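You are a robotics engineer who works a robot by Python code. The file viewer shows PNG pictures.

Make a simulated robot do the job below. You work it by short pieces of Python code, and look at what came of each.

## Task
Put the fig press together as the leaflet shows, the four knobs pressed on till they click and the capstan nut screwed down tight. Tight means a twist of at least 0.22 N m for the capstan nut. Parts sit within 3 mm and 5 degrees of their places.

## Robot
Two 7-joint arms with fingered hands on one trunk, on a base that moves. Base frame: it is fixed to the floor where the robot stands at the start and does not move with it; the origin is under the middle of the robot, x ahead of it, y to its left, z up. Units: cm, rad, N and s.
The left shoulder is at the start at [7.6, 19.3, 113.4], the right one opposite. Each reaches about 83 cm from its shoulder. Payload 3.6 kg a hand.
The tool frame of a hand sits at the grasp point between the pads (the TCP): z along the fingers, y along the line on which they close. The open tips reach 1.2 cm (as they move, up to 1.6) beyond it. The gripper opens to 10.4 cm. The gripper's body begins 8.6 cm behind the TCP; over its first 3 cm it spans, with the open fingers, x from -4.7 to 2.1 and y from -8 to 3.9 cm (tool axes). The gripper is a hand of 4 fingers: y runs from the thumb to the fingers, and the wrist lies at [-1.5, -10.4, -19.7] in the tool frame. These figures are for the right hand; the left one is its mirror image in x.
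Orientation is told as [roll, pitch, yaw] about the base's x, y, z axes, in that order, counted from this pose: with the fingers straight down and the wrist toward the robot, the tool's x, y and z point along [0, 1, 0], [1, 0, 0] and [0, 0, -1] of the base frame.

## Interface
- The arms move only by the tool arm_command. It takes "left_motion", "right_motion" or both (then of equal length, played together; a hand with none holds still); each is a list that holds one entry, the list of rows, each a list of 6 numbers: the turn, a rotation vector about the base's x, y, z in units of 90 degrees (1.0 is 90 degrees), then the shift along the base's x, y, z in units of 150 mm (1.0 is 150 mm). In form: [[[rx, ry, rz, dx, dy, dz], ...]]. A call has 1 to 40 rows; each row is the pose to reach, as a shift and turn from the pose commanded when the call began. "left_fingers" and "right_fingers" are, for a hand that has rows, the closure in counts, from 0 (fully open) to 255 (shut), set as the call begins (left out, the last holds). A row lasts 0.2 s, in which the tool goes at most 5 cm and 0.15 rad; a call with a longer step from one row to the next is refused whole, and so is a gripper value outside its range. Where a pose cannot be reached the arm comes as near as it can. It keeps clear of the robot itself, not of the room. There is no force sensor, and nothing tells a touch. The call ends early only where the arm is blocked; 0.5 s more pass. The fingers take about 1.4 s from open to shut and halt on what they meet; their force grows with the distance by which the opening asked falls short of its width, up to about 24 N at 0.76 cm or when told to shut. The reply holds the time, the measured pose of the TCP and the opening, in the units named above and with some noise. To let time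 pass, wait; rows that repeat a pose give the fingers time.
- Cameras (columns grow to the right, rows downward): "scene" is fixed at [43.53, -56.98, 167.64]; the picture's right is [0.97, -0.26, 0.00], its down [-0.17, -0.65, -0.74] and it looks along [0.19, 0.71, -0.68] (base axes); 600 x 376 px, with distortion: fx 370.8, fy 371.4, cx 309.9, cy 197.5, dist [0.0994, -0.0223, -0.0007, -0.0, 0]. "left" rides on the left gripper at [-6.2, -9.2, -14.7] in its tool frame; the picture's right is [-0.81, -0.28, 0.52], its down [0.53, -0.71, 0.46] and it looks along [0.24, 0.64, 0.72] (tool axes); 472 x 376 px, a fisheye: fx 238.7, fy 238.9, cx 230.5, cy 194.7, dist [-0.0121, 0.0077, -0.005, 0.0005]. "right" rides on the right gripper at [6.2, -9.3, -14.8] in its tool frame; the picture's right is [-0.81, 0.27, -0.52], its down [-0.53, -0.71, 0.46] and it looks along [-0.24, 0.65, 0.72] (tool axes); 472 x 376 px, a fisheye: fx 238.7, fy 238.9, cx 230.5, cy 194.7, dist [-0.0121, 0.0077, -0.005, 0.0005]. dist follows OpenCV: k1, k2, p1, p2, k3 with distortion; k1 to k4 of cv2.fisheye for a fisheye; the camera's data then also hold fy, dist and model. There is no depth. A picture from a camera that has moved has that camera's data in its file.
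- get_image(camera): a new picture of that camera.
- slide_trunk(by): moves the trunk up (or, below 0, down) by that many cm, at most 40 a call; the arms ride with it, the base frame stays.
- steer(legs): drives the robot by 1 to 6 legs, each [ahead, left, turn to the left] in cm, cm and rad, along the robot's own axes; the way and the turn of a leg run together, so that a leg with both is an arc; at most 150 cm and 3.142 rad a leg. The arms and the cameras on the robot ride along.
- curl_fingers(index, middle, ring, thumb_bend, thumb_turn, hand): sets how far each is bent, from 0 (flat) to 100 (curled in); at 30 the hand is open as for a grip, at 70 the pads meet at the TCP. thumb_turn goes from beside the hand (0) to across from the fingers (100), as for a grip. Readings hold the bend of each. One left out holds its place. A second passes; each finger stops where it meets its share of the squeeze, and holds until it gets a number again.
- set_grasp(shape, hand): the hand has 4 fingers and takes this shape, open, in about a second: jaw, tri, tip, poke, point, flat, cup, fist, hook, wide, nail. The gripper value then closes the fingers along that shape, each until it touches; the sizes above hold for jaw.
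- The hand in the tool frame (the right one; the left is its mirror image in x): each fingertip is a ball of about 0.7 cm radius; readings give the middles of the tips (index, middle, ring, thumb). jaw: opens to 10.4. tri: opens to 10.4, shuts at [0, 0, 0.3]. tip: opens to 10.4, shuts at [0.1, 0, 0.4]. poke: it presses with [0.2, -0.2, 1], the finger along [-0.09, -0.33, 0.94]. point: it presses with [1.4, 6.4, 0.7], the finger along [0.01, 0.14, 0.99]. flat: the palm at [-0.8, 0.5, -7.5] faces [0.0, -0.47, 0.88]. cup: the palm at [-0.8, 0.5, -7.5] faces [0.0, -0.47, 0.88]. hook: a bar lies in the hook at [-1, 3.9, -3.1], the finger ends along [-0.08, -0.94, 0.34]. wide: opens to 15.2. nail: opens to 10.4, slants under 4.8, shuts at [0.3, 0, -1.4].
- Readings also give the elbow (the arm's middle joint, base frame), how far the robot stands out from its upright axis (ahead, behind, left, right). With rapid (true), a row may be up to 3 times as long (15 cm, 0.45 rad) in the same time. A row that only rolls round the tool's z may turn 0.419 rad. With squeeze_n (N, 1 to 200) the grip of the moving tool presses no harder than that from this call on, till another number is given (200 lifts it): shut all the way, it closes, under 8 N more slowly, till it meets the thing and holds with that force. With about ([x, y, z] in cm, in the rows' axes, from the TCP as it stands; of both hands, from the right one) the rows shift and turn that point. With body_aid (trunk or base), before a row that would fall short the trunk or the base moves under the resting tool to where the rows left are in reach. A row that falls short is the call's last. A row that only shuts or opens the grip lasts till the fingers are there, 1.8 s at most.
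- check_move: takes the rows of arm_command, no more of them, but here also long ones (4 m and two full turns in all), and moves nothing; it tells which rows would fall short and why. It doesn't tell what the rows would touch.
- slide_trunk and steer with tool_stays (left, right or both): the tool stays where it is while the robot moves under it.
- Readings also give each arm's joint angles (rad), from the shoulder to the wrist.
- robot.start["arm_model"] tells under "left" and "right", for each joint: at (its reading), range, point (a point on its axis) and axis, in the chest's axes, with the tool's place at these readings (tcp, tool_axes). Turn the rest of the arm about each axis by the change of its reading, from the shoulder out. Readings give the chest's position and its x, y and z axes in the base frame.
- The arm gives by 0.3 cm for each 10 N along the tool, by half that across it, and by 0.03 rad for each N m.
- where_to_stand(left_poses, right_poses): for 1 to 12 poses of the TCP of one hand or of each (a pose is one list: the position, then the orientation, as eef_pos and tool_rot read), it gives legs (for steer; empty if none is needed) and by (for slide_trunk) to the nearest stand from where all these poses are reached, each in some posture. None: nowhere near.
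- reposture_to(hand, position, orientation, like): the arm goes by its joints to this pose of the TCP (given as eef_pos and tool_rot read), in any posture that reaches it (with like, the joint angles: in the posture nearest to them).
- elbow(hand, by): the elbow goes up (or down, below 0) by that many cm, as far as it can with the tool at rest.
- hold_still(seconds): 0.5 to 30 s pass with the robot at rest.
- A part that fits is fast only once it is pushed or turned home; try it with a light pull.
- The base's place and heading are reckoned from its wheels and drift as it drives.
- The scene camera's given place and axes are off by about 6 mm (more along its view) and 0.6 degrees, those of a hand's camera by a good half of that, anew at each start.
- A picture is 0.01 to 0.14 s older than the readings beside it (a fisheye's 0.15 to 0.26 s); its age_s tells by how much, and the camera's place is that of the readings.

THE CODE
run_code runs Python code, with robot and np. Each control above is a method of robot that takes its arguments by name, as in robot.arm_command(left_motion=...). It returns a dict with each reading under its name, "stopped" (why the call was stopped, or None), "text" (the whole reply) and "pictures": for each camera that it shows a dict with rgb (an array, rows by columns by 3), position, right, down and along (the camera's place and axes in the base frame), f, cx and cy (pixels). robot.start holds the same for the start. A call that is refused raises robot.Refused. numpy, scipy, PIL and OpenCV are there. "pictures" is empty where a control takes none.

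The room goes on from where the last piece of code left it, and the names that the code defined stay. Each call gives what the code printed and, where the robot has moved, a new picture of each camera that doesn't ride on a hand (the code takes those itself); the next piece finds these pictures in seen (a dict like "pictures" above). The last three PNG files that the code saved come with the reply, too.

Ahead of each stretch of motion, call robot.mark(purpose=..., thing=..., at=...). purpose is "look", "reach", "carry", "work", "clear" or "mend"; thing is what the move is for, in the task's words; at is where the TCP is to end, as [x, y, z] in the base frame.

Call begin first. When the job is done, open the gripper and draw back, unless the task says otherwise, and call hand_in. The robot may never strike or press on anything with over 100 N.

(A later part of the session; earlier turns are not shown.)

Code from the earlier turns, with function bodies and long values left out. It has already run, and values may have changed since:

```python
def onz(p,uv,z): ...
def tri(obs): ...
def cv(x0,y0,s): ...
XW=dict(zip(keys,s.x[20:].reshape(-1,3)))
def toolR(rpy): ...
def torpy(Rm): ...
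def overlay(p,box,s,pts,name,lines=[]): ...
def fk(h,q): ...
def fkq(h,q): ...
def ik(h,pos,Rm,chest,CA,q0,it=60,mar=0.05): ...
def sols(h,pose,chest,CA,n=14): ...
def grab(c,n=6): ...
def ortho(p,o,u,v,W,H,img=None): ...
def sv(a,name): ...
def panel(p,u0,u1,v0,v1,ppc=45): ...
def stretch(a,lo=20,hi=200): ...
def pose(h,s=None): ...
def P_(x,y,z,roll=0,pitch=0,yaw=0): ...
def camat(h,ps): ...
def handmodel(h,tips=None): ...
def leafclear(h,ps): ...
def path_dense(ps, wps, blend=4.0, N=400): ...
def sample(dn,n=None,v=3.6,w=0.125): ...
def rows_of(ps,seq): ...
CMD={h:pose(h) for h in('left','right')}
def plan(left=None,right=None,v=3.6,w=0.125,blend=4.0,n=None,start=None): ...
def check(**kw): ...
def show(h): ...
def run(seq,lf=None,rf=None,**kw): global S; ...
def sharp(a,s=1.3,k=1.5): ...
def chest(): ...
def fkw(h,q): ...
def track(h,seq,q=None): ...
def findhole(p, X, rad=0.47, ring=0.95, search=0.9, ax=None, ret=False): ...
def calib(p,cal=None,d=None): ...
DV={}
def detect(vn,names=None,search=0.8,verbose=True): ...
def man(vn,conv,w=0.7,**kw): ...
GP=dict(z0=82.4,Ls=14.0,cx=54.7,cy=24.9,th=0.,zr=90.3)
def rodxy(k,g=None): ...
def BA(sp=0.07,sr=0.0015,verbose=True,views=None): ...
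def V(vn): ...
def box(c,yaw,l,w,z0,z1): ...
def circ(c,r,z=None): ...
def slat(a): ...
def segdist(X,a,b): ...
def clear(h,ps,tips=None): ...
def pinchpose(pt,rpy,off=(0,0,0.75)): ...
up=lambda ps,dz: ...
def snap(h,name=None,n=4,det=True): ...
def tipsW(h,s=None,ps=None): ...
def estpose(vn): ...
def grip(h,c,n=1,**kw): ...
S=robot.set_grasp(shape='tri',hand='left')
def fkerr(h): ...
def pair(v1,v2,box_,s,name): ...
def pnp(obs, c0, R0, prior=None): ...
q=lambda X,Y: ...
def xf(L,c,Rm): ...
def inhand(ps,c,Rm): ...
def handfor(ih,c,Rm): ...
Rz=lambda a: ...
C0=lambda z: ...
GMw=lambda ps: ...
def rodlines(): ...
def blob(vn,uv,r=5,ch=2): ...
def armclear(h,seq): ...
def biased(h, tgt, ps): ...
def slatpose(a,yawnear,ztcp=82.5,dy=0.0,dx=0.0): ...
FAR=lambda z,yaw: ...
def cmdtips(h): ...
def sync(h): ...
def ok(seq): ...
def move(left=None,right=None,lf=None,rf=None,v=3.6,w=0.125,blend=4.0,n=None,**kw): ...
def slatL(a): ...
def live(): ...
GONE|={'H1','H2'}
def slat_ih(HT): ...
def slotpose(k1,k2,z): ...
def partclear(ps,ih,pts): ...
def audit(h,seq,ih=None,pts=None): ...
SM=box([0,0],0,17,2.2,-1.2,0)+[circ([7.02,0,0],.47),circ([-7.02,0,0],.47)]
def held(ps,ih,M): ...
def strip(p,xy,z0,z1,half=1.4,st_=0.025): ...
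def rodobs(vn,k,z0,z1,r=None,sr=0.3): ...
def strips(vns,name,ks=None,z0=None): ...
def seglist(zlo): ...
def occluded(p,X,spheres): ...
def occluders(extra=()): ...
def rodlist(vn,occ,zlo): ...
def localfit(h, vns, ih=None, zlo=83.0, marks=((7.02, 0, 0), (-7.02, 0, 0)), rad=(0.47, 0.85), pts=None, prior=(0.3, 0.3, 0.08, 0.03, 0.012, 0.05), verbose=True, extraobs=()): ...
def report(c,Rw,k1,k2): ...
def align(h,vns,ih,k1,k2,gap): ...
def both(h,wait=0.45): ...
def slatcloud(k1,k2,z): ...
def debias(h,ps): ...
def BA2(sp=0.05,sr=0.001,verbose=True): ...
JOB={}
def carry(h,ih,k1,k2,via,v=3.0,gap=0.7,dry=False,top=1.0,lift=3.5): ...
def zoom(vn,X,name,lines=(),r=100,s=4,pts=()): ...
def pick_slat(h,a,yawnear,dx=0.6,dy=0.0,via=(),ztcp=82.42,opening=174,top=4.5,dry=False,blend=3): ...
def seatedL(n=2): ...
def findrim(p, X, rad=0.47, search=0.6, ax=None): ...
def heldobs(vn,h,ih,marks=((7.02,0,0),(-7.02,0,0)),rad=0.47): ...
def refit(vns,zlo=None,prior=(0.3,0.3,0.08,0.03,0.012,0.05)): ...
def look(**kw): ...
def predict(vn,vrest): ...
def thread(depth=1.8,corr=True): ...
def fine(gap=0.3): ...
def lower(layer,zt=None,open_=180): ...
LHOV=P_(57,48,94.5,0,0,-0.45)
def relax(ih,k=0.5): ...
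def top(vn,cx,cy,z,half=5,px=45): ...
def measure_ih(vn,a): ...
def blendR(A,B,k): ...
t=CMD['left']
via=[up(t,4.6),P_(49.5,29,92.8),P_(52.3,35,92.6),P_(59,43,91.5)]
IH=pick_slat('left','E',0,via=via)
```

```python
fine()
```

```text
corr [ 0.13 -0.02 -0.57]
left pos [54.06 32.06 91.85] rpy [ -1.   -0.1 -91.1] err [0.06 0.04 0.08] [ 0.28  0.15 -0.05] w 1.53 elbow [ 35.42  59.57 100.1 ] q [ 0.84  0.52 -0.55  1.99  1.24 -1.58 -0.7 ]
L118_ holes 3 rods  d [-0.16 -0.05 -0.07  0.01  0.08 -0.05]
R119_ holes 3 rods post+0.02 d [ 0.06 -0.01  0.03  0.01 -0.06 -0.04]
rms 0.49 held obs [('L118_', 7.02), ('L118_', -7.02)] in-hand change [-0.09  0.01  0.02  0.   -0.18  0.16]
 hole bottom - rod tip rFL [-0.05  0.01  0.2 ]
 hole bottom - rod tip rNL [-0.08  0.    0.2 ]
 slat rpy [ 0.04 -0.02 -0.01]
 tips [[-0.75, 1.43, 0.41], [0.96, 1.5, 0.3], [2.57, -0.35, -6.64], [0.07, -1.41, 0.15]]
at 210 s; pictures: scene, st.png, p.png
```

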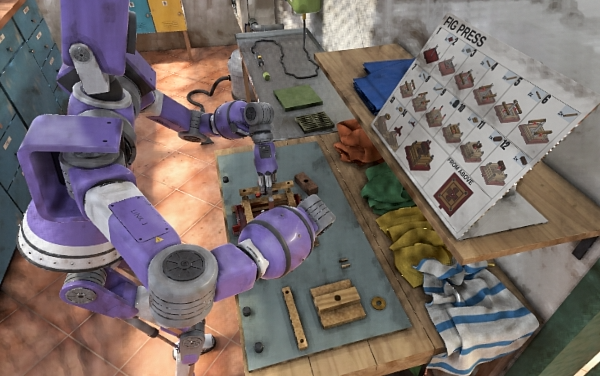

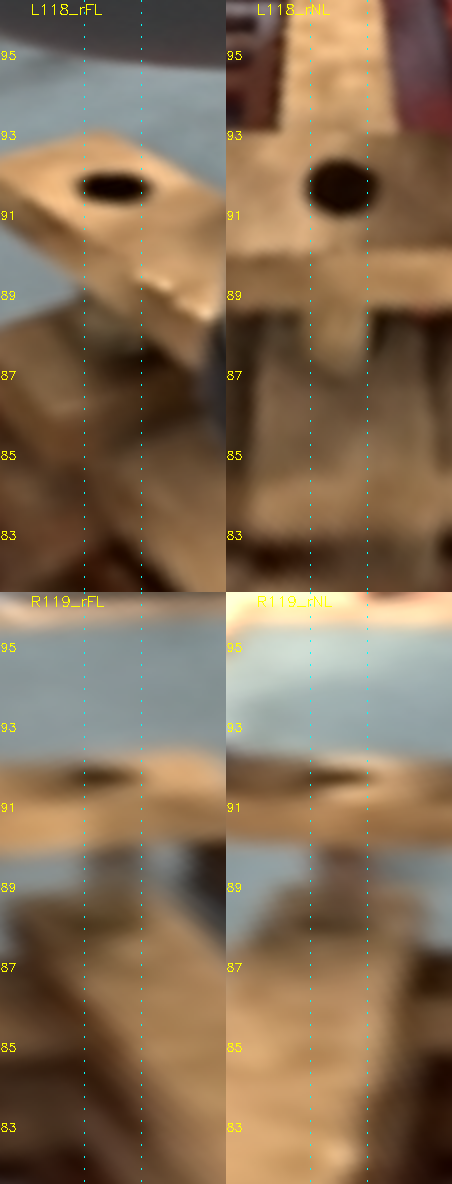

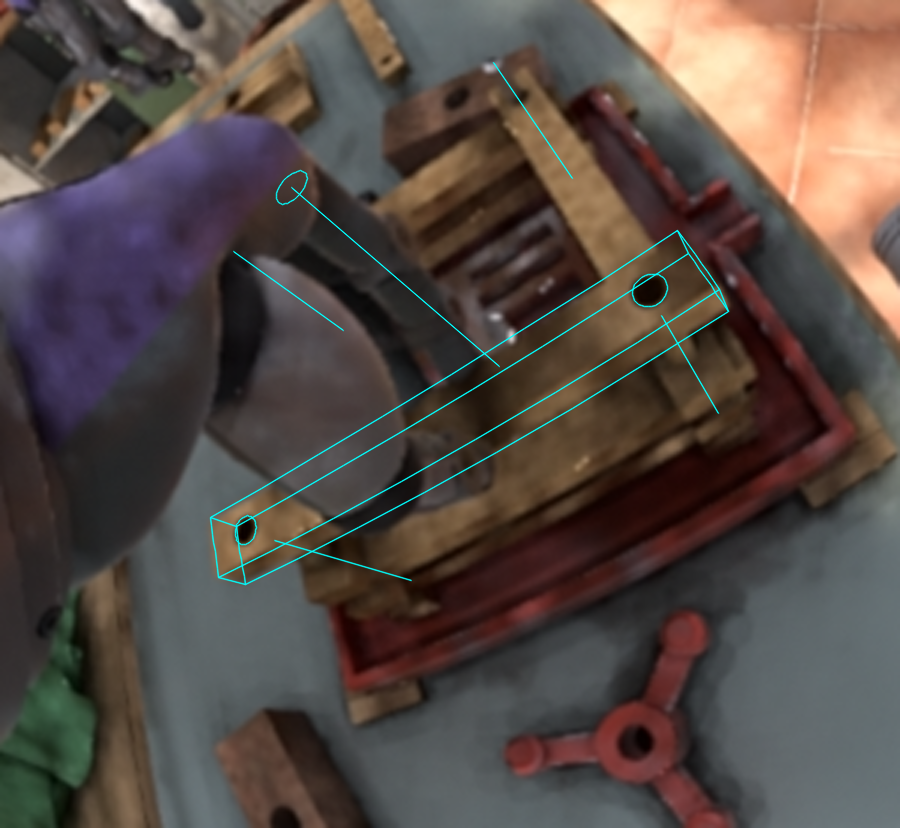

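```python
thread()
```

```text
corr [ 0.06 -0.   -0.08]
left pos [54.15 32.13 89.89] rpy [ -1.1  -0.1 -90.9] err [ 0.08  0.12 -0.  ] [0.32 0.31 0.19] w 1.43 elbow [35.39 59.75 99.63] q [ 0.81  0.52 -0.57  1.96  1.21 -1.54 -0.74]
 tips [[-0.75, 1.43, 0.41], [0.93, 1.51, 0.42], [2.57, -0.35, -6.64], [0.07, -1.41, 0.15]] fk [ 0.09  0.07 -0.04]
at 212 s; pictures: scene, p.png, o.png
```

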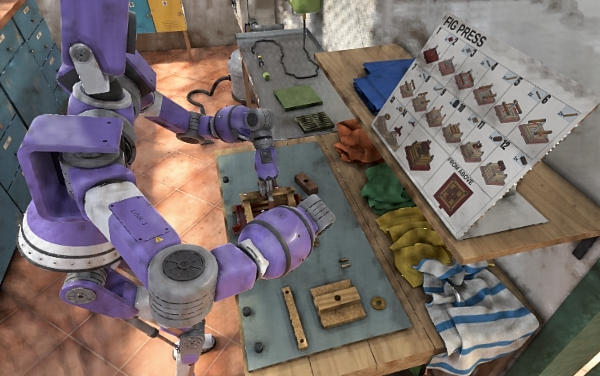

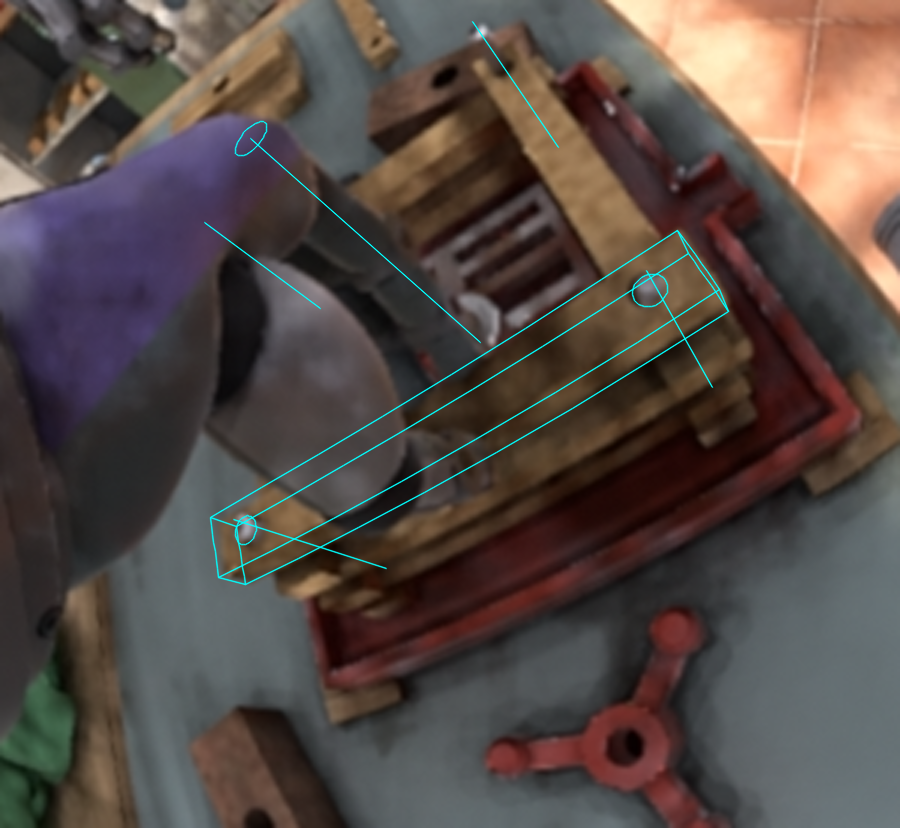

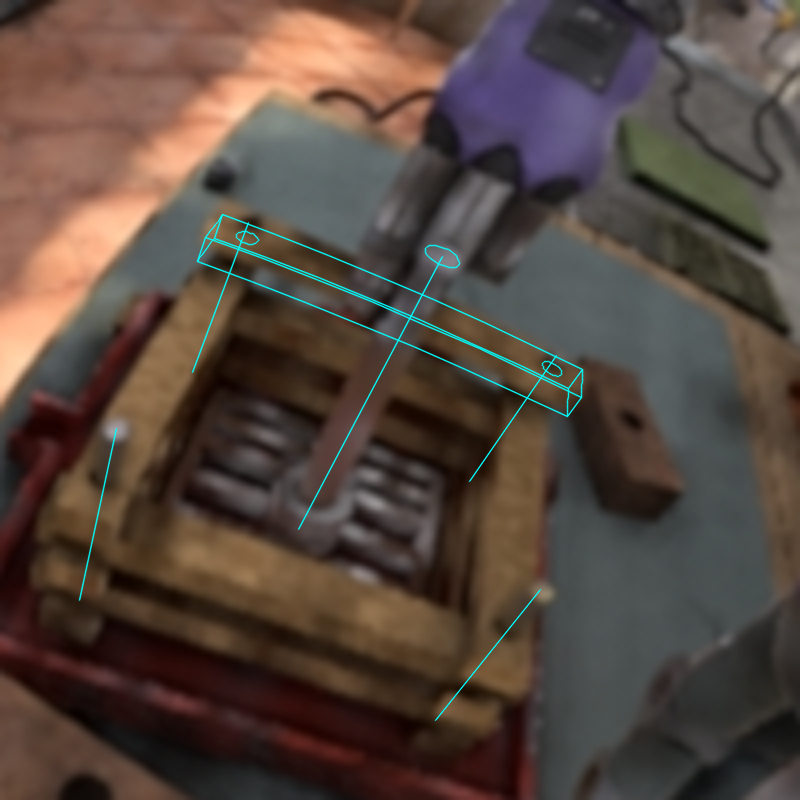

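```python
lower(6)
t=CMD['left']; seq=plan(left=[up(t,4.5),LHOV]); seq['left']+=[LHOV]; audit('left',seq); assert ok(seq); run(seq)
vl=snap('left'); vr=snap('right')
ZLO=88.4
IH=pick_slat('right','L',0,via=[])
carry('right',relax(IH),'rNR','rFR',via=[(54.5,0,92,.3),(54.5,13,94,.9)],dry=True)
```

```text
left pos [54.12 32.13 89.31] rpy [ -0.9  -0.1 -91. ] err [ 0.05  0.12 -0.07] [0.26 0.08 0.08] w 1.43 elbow [34.59 59.71 99.7 ] q [ 0.81  0.53 -0.57  1.96  1.21 -1.53 -0.75]
 tips [[-0.75, 1.43, 0.41], [0.93, 1.51, 0.42], [2.57, -0.35, -6.64], [0.07, -1.41, 0.15]] fk [0.04 0.01 0.17]
left pos [54.05 32.22 89.38] rpy [ -1.   0. -91.] err [-0.02  0.21  0.  ] [0.37 0.19 0.08] w 3.08 elbow [34.77 59.58 99.55] q [ 0.8   0.53 -0.57  1.96  1.2  -1.53 -0.75]
left hand [1.4, 2.3, 3.9, 5.5, 6.0, 6.9, 8.1, 9.1, 10.4, 12.0, 13.2, 13.8, 13.8]
left pos [56.83 48.02 94.51] rpy [  0.    0.2 -25.9] err [-0.17  0.02  0.01] [ 0.07  0.15 -0.11] w 3.09 elbow [ 25.93  66.44 100.93] q [ 0.46  0.74 -0.07  2.29  0.82 -1.48  0.12]
right hand [11.5, 12.2, 13.2, 14.3, 15.5, 16.8, 18.2, 19.8, 20.9, 20.4, 19.5, 19.0, 18.6, 18.4]
right pos [53.63 -7.5  82.44] rpy [ 0.2 -0.2  2.2] err [0.08 0.06 0.13] [ 0.24 -0.22  0.3 ] w 3.11 elbow [ 25.67 -23.79 119.57] q [ 1.34  1.46 -1.75  2.09  0.26 -0.61  1.35]
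 tips [[0.95, 2.26, 0.37], [-0.75, 2.4, 0.41], [-2.5, -0.64, -5.55], [0.01, -2.54, 0.33]]
right pos [53.43 -7.34 82.5 ] rpy [0.3 0.2 2.1] err [-0.12  0.22  0.19] [0.28 0.24 0.12] w 0.65 elbow [ 25.67 -23.79 119.57] q [ 1.34  1.46 -1.75  2.09  0.27 -0.61  1.34]
 tips [[0.79, 0.84, 0.4], [-0.74, 1.01, 0.32], [-2.48, -0.66, -6.27], [-0.1, -1.9, 0.39]]
R124_ holes 1 rods  d [-0.02  0.08  0.06  0.04 -0.    0.01]
rms 0.38 held obs [] in-hand change 
 holes [None, (array([-0.36, -0.08,  0.  ]), 0.99)]
est-cmd [-0.17  0.32  0.19]
Traceback (most recent call last):
  File "code113", line 5, in <module>
    IH=pick_slat('right','L',0,via=[])
  File "code64", line 26, in pick_slat
    return measure_ih(vn,a)
  File "code80", line 4, in measure_ih
    HT=sorted([ps[1].T@(x[3]-ps[0]) for x in hs],key=lambda t:-t[0]); print(' in tool',HT,np.linalg.norm(HT[0]-HT[1]))
                        ~^^^
TypeError: 'NoneType' object is not subscriptable
at 222 s; pictures: scene, p.png
```

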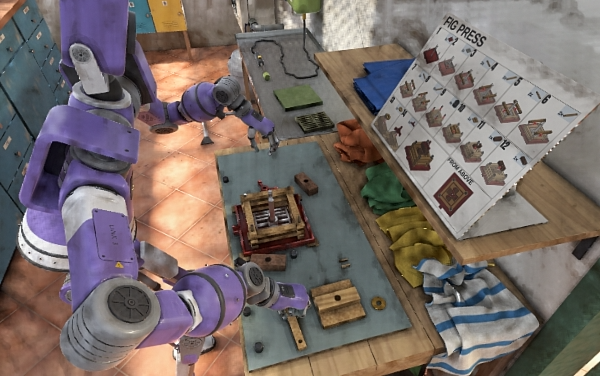

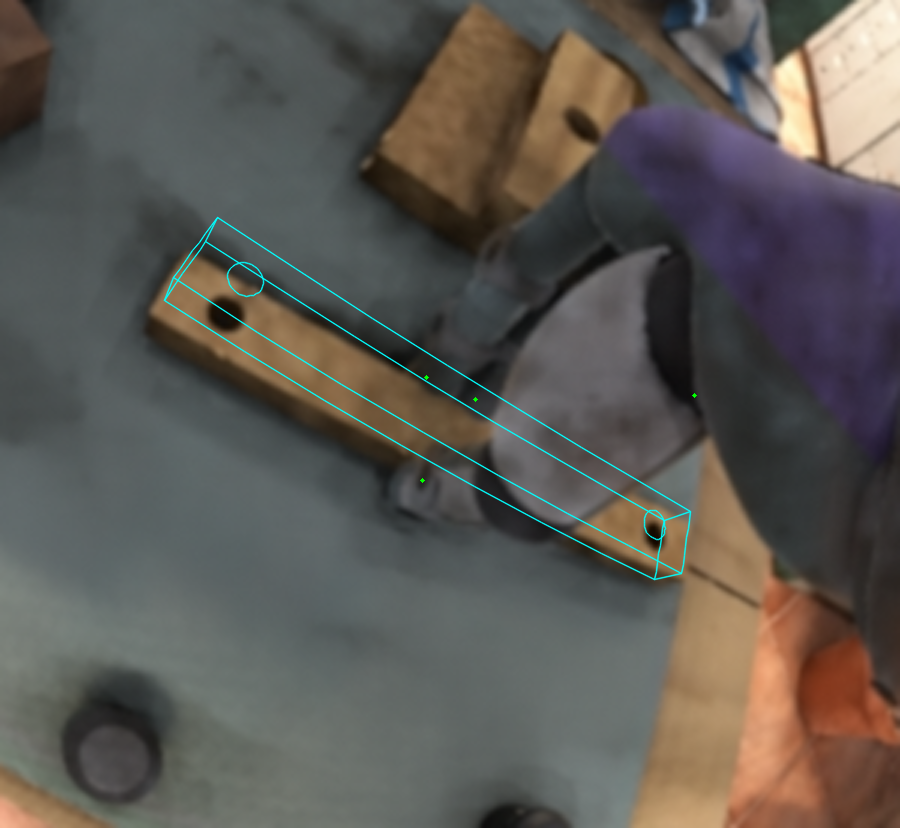

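```python
vn=JOB['vq']; X=onz(V(vn),np.array([[155.3,204.3]]),82.34); print(X)
XW['L1_old']=XW['L1'].copy(); GONE.add('L1_old'); XW['L1']=np.array(X).ravel()
IH=measure_ih(vn,'L')
carry('right',relax(IH),'rNR','rFR',via=[(54.5,0,92,.3),(54.5,13,94,.9)],dry=True)
```

```text
[[52.34 -1.13 82.34]]
 in tool [array([ 6.17, -0.85,  0.21]), array([-7.86, -0.08,  0.11])] 14.050725034160243
right hand [19.0, 19.8, 20.1, 18.7, 16.9, 15.2, 13.7, 12.3, 11.2, 10.1, 8.9, 8.0, 7.0, 4.7, 2.3, 1.7, 1.7, 1.7]
right part [18.1, 17.3, 15.6, 13.8, 12.1, 10.5, 9.2, 8.0, 6.9, 6.0, 5.2, 4.5, 3.8, 2.0, 1.4, 0.5, 0.4, 0.4]
q4 [2.13, 2.18, 2.21, 2.24, 2.25, 2.25, 2.24, 2.23, 2.21, 2.19, 2.16, 2.13, 2.1, 2.07, 2.05, 2.03, 2.03, 2.03]
[54.07 18.43 92.29] [ 0.4   0.01 88.4 ] True
at 222 s; pictures: scene
```

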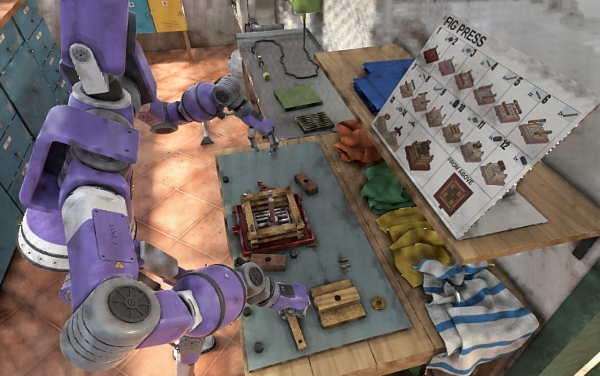

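```python
carry('right',relax(IH),'rNR','rFR',via=[(54.5,0,92,.3),(54.5,13,94,.9)])
```

```text
right hand [19.0, 19.8, 20.1, 18.7, 16.9, 15.2, 13.7, 12.3, 11.2, 10.1, 8.9, 8.0, 7.0, 4.7, 2.3, 1.7, 1.7, 1.7]
right part [18.1, 17.3, 15.6, 13.8, 12.1, 10.5, 9.2, 8.0, 6.9, 6.0, 5.2, 4.5, 3.8, 2.0, 1.4, 0.5, 0.4, 0.4]
q4 [2.13, 2.18, 2.21, 2.24, 2.25, 2.25, 2.24, 2.23, 2.21, 2.19, 2.16, 2.13, 2.1, 2.07, 2.05, 2.03, 2.03, 2.03]
[54.07 18.43 92.29] [ 0.4   0.01 88.4 ] True
right pos [54.06 18.47 92.28] rpy [ 0.5  0.  88.1] err [-0.01  0.04 -0.01] [ 0.01  0.06 -0.28] w 0.66 elbow [ 41.36 -16.3  119.23] q [ 1.74  0.92 -1.73  2.03  1.66 -0.77 -0.57]
R125_ holes 1 rods  d [-0.03  0.17  0.08  0.07  0.    0.01]
L126_ holes 2 rods post-0.02 d [ 0.   -0.05 -0.04  0.03  0.   -0.05]
rms 0.53 held obs [('R125_', 7.02), ('R125_', -7.02), ('L126_', 7.02), ('L126_', -7.02)] in-hand change [-0.02 -0.05  0.03 -0.02  0.17  2.02]
 hole bottom - rod tip rNR [-0.03 -0.14  0.54]
 hole bottom - rod tip rFR [-0.01  0.32  0.54]
 slat rpy [  -0.07   -0.   -178.18]
 tips [[1.12, 0.81, 0.43], [-1.04, 1.14, 0.27], [-2.6, -0.43, -6.6], [-0.16, -1.9, 0.41]]
at 226 s; pictures: scene, st.png, p.png
```

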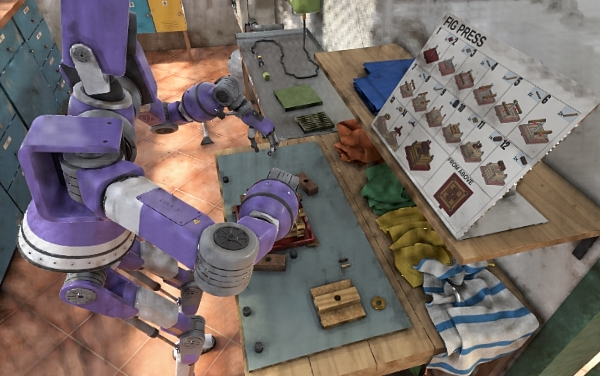

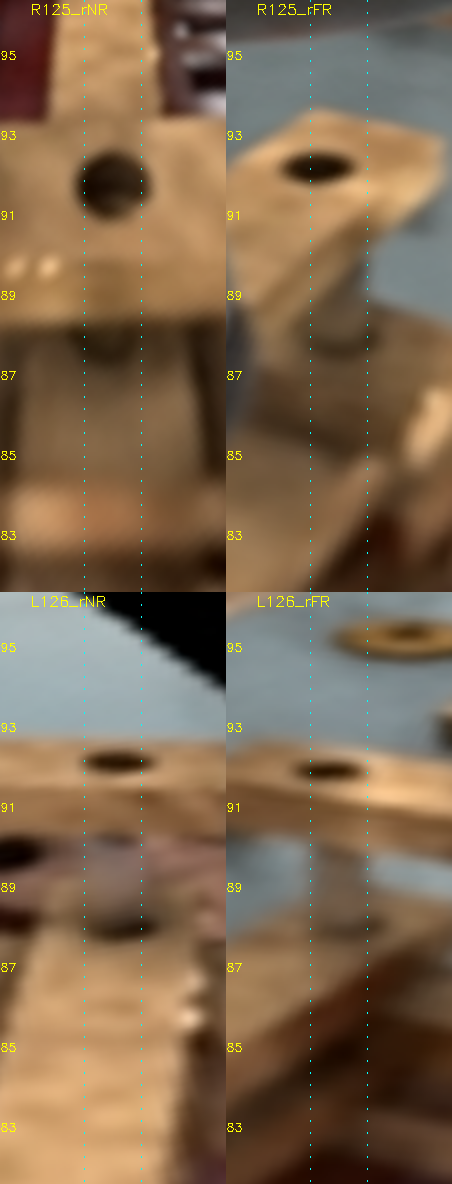

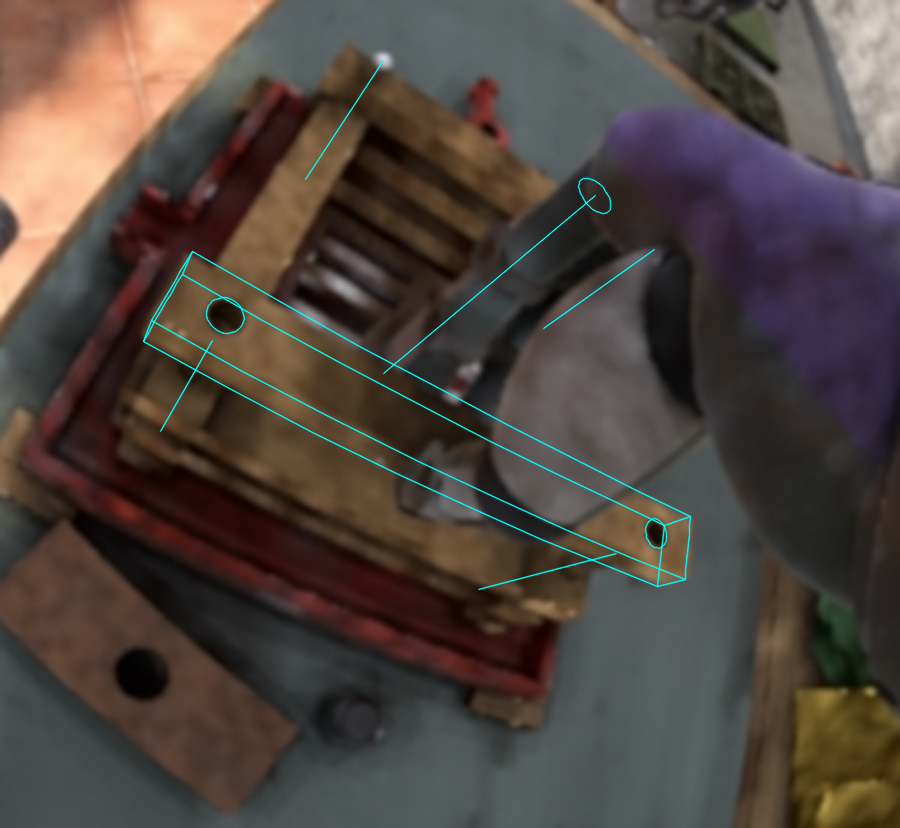

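```python
fine()
```

```text
corr [ 0.04 -0.06 -0.24]
right pos [54.19 18.43 91.99] rpy [ 0.4  0.  86.7] err [ 0.09  0.06 -0.06] [ 0.08 -0.    0.19] w 0.65 elbow [ 41.21 -16.41 118.93] q [ 1.74  0.93 -1.74  2.04  1.64 -0.75 -0.53]
  rim -7.02 [295.36 269.74] 3.4 None
R127_ holes 1 rods  d [ 0.    0.01  0.02  0.01  0.02 -0.01]
L128_ holes 2 rods post-0.02 d [-0.02 -0.03 -0.01 -0.01  0.   -0.02]
rms 0.93 held obs [('R127_', -7.02), ('R127_', 7.02), ('R127_', -7.02), ('L128_', 7.02), ('L128_', -7.02)] in-hand change [ 0.02 -0.15 -0.01  0.3  -2.47  6.25]
 hole bottom - rod tip rNR [ 0.01 -0.66  0.69]
 hole bottom - rod tip rFR [-0.06  0.94  0.09]
 slat rpy [   0.15   -2.44 -173.48]
 tips [[1.09, 0.77, 0.43], [-0.76, 1.16, 0.37], [-2.6, -0.43, -6.6], [-0.23, -1.67, 0.31]]
at 226 s; pictures: scene, st.png, p.png
```

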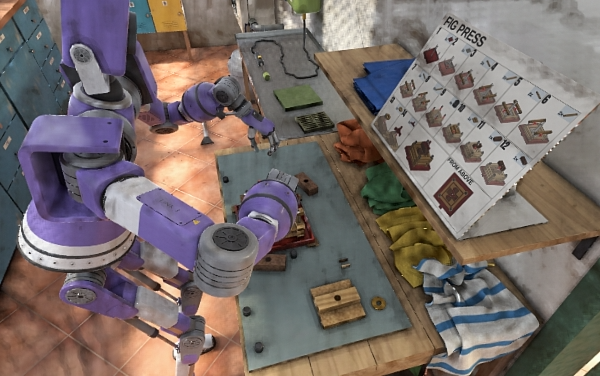

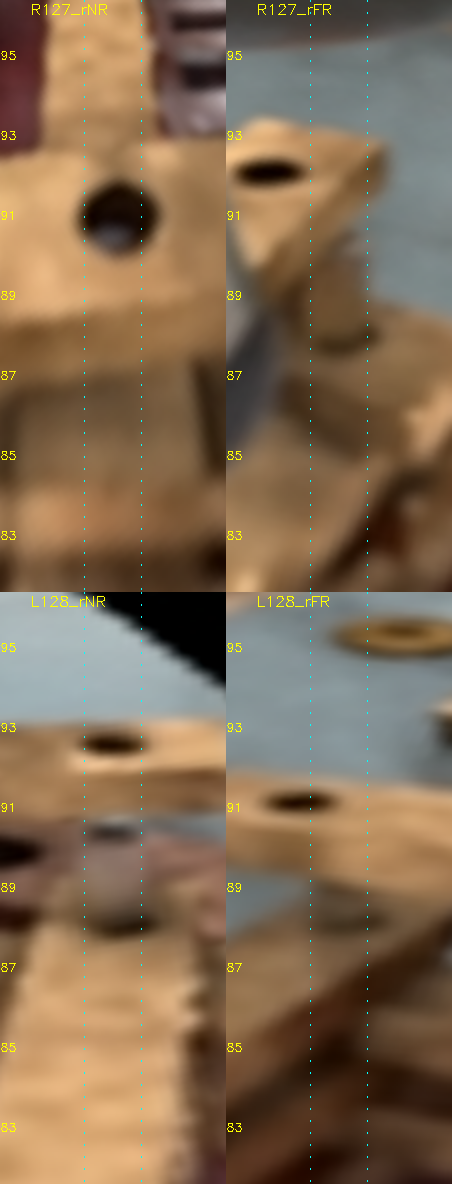

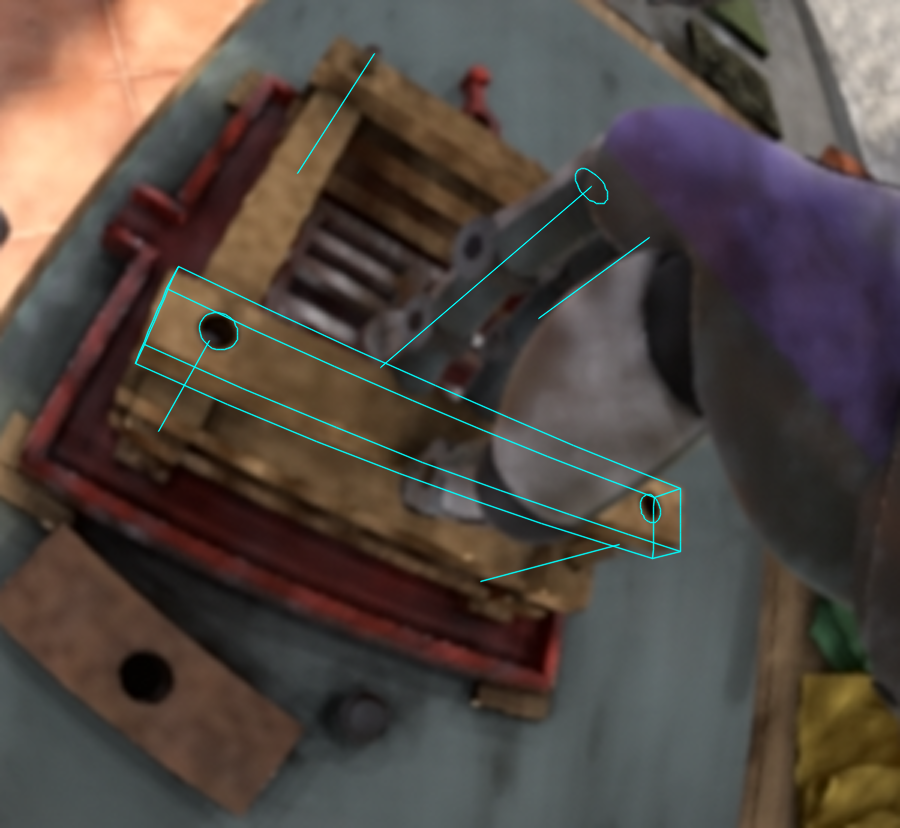

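```python
print({k:v for k,v in S.items() if k.startswith('right')})
ihn=slat_ih([np.array([6.25,-0.1,0.15]),np.array([-7.8,-0.05,0.15])])
ps=estpose(JOB['vns'][0]); t=biased('right',handfor(ihn,*slotpose('rNR','rFR',GP['zr']+1.2+0.75)),ps); print(t[0]-CMD['right'][0],np.degrees(torpy(t[1])))
robot.mark(purpose="mend",thing="slat",at=t[0].tolist())
run({'right':[t,t,t,t]},rf=224); JOB['ih']=ihn
print(S['right_fingertips'])
vns=both('right',0); overlay(V(vns[0]),(80,100,380,376),3,[],'p.png',held(estpose(vns[0]),ihn,SM)+rodlines())
```

```text
{'right_eef_pos': [54.19, 18.43, 91.99], 'right_tool_rot': [0.007, 0.0, 1.514], 'right_width': 0.65, 'right_shape': 'tri', 'right_bend': [70.0, 67.0, 100.0, 64.0, 100.0], 'right_fingertips': [[1.09, 0.77, 0.43], [-0.76, 1.16, 0.37], [-2.6, -0.43, -6.6], [-0.23, -1.67, 0.31]], 'right_joint angles': [1.74, 0.925, -1.735, 2.035, 1.637, -0.754, -0.532], 'right_elbow': [41.21, -16.41, 118.93], "right joints allow a turn about the tool's z of": [2.793, -2.967]}
[-0.01 -0.43  0.39] [-0.13  0.07 89.63]
right pos [54.02 17.85 92.34] rpy [-0.1  0.1 89.7] err [-0.07 -0.09 -0.1 ] [0.01 0.07 0.03] w 1.3 elbow [ 41.25 -16.62 119.35] q [ 1.74  0.93 -1.72  2.03  1.69 -0.78 -0.62]
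[[1.07, 1.21, 0.39], [-0.81, 1.39, 0.36], [-2.66, -0.49, -6.41], [-0.15, -1.93, 0.38]]
at 228 s; pictures: scene, p.png
```

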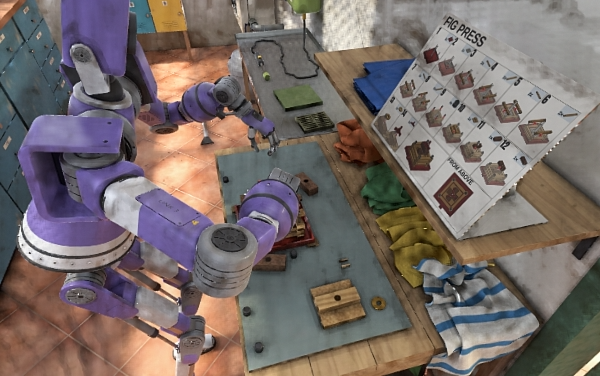

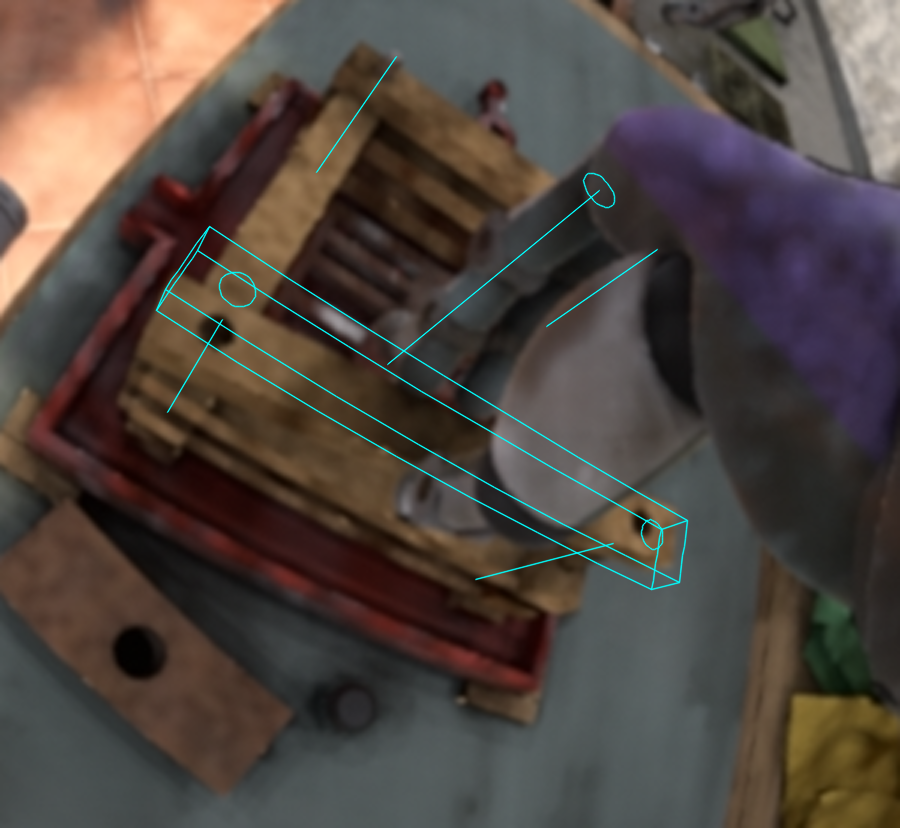

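```python
DV[vns[0]]=np.zeros(6); DV[vns[1]]=DV[JOB['vns'][1]].copy()
zoom(vns[1],slotpose('rNR','rFR',91)[0],'o.png',rodlines())
overlay(V(vns[0]),(110,150,330,320),4.5,[],'p.png',[])
```

```text
at 228 s; pictures: o.png, p.png
```

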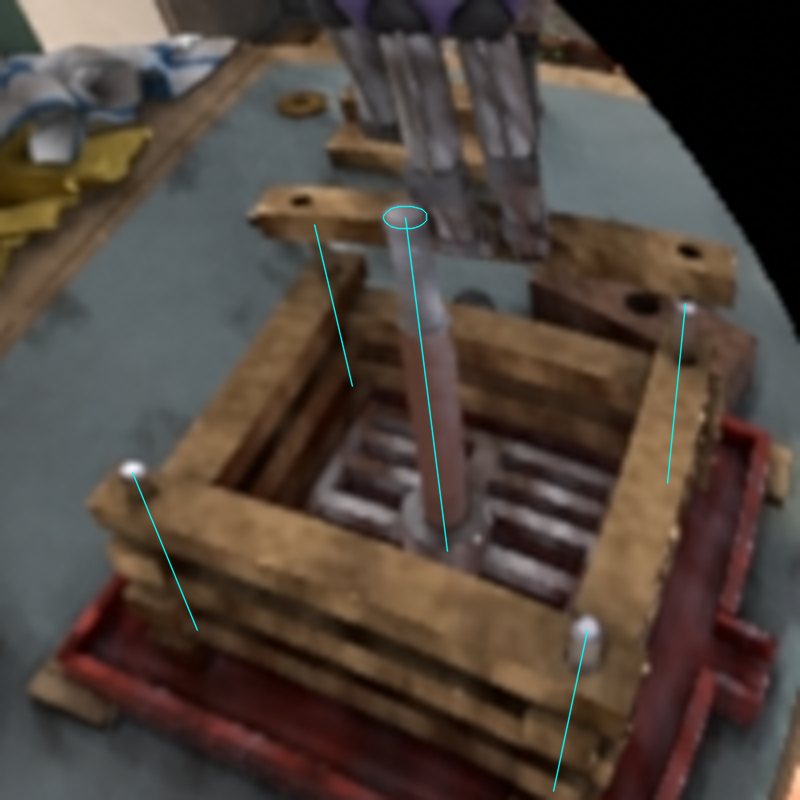

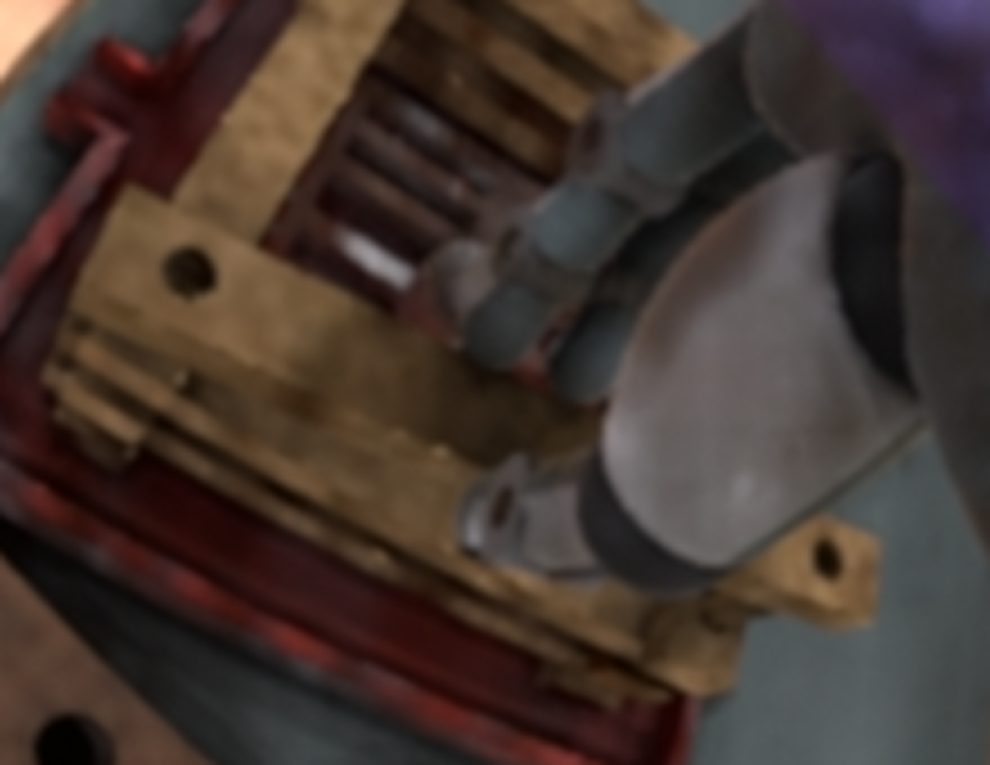

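```python
cL=zoom(vns[1],slotpose('rNR','rFR',91)[0],'o.png'); cR=cv(110,150,4.5)
pR,pL=V(vns[0]),V(vns[1])
```

```text
at 228 s; pictures: o.png
```

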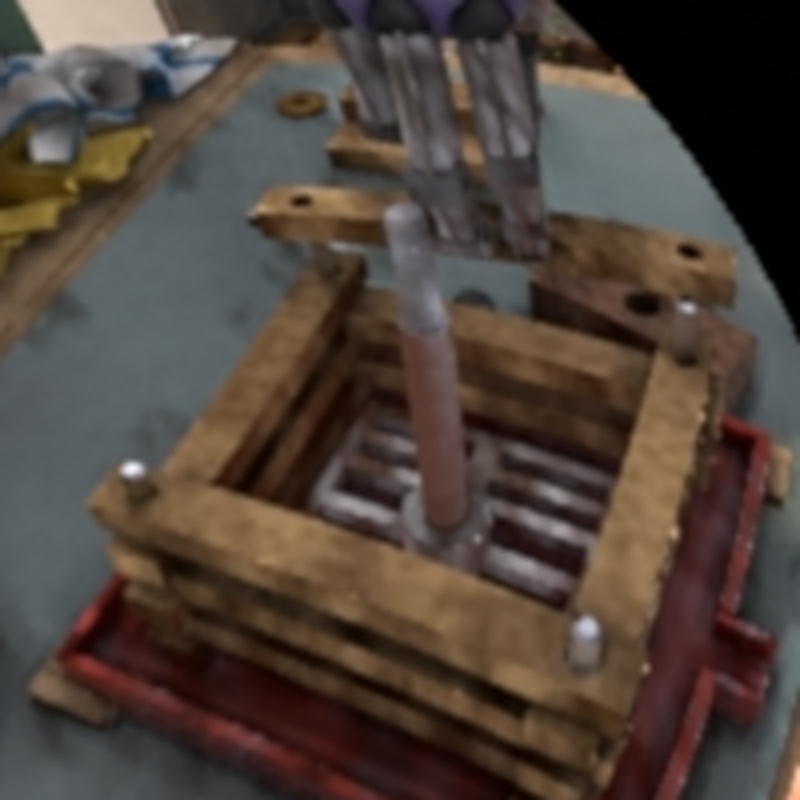

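```python
Xn,e1=tri([(pR,cR(190,272)),(pL,cL(688,251))]); Xf,e2=tri([(pR,cR(826,558)),(pL,cL(301,201))]); print(Xn,e1,Xf,e2,np.linalg.norm(Xn-Xf))
ps=estpose(vns[0]); HT=[ps[1].T@(x-ps[0]) for x in(Xn,Xf)]; print(HT)
ih2=slat_ih(HT)
overlay(pR,(110,150,330,320),4.5,[],'p.png',held(ps,ih2,SM)+rodlines())
zoom(vns[1],slotpose('rNR','rFR',91)[0],'o.png',held(ps,ih2,SM),r=75,s=6)
```

```text
[47.78 16.96 91.66] [array([0.3, 0.1]), array([0.2, 0. ])] [61.7  18.52 91.62] [array([0.3, 0. ]), array([0.2, 0.1])] 14.01245938467318
[array([ 6.11, -1.1 ,  0.71]), array([-7.81,  0.53,  0.74])]
at 228 s; pictures: p.png, o.png
```

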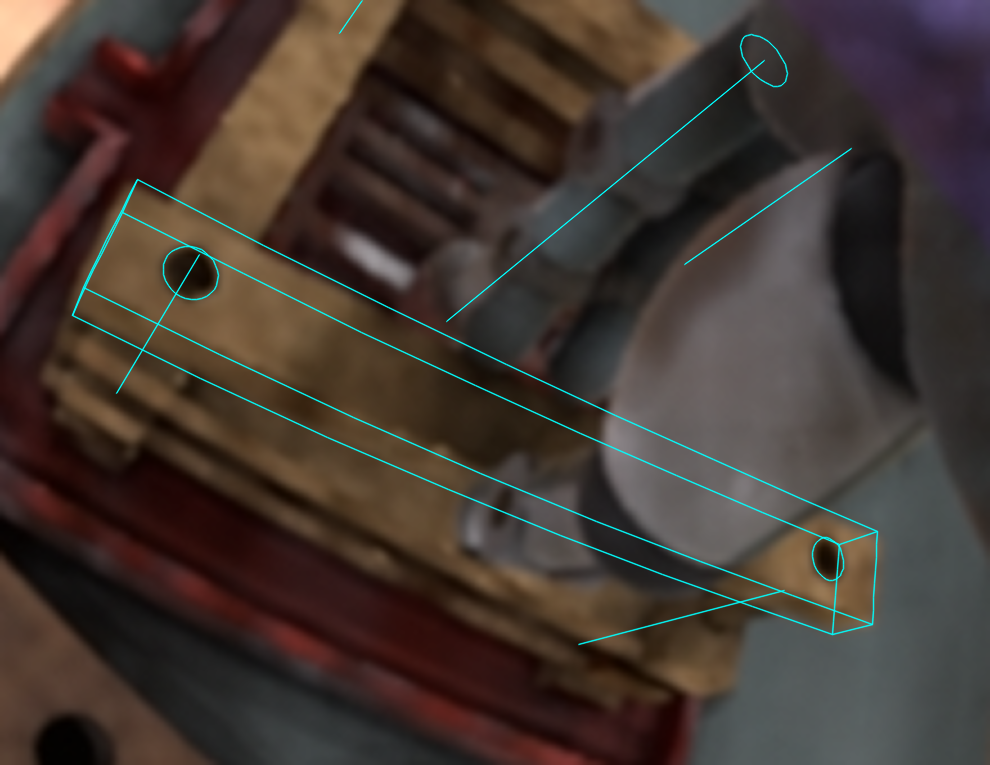

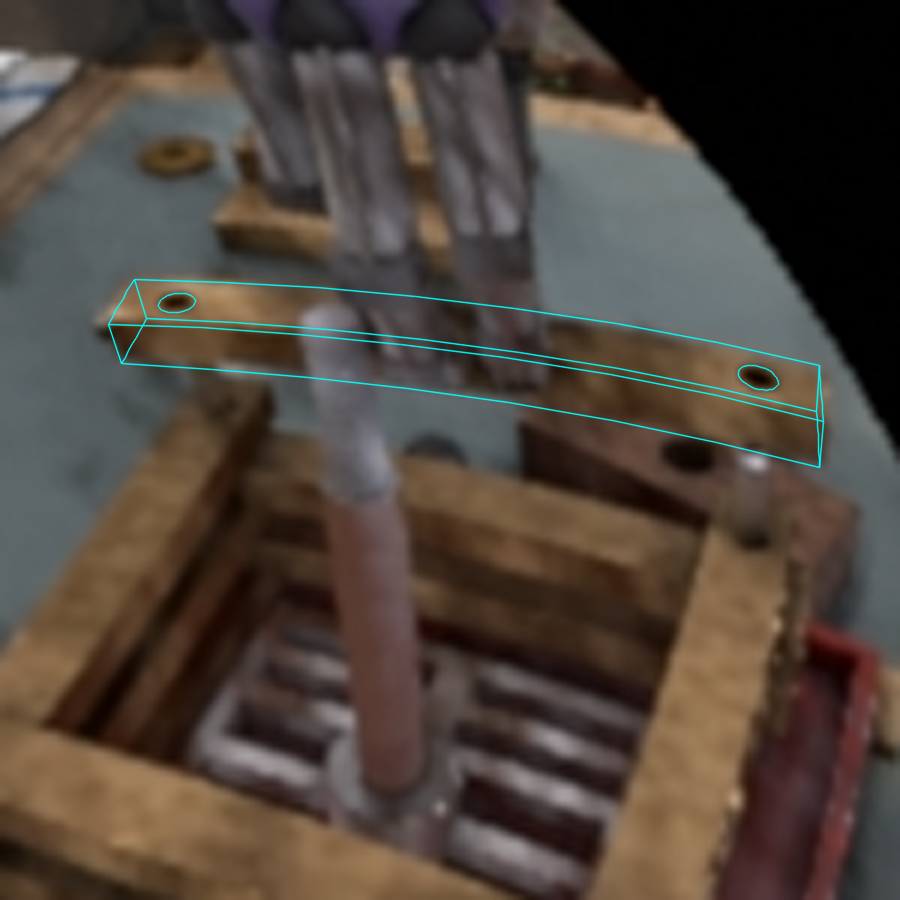

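```python
JOB['ih']=ih2; JOB['vns']=vns
tg=handfor(ih2,*slotpose('rNR','rFR',91.68)); t=biased('right',tg,ps); p0=CMD['right']
# keep the hand's tilt, only turn about the vertical
print(t[0]-p0[0],np.degrees(torpy(t[1])),np.degrees(torpy(p0[1])))
seq={'right':[(p0[0]+(t[0]-p0[0])*k,blendR(p0[1],t[1],k)) for k in(0.25,0.5,0.75,1,1,1)]}
robot.mark(purpose="mend",thing="slat",at=t[0].tolist())
run(seq); look(prior=(0.3,0.5,0.4,0.03,0.04,0.1))
zoom(JOB['vns'][1],slotpose('rNR','rFR',91)[0],'o.png',held(estpose(JOB['vns'][0]),JOB['ih'],SM),r=75,s=6)
```

```text
[0.03 0.41 0.04] [-0.26 -0.16 83.22] [-0.13  0.07 89.63]
right pos [54.05 18.36 92.47] rpy [-0.3 -0.3 83.3] err [-0.08  0.01 -0.  ] [ 0.17 -0.11  0.09] w 1.36 elbow [ 40.64 -16.78 119.17] q [ 1.74  0.95 -1.73  2.08  1.56 -0.73 -0.43]
  rim 7.02 [143.55 212.84] 0.7 (array([146.33, 211.  ]), 0.3754898011684418)
  rim -7.02 [289.6  266.12] 0.1 None
R131_ holes 1 rods  d [-0.03  0.01 -0.    0.    0.02  0.  ]
L132_ holes 2 rods post-0.01 d [ 0.01 -0.03 -0.02 -0.01  0.01  0.01]
rms 0.34 held obs [] in-hand change [0. 0. 0. 0. 0. 0.]
 hole bottom - rod tip rNR [0.05 0.07 0.26]
 hole bottom - rod tip rFR [0.09 0.06 0.28]
 slat rpy [ -0.43   0.07 179.91]
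 tips [[0.92, 1.43, 0.38], [-0.9, 1.3, 0.36], [-2.56, -0.66, -5.48], [0.03, -1.43, 0.33]]
at 229 s; pictures: scene, st.png, p.png, o.png
```

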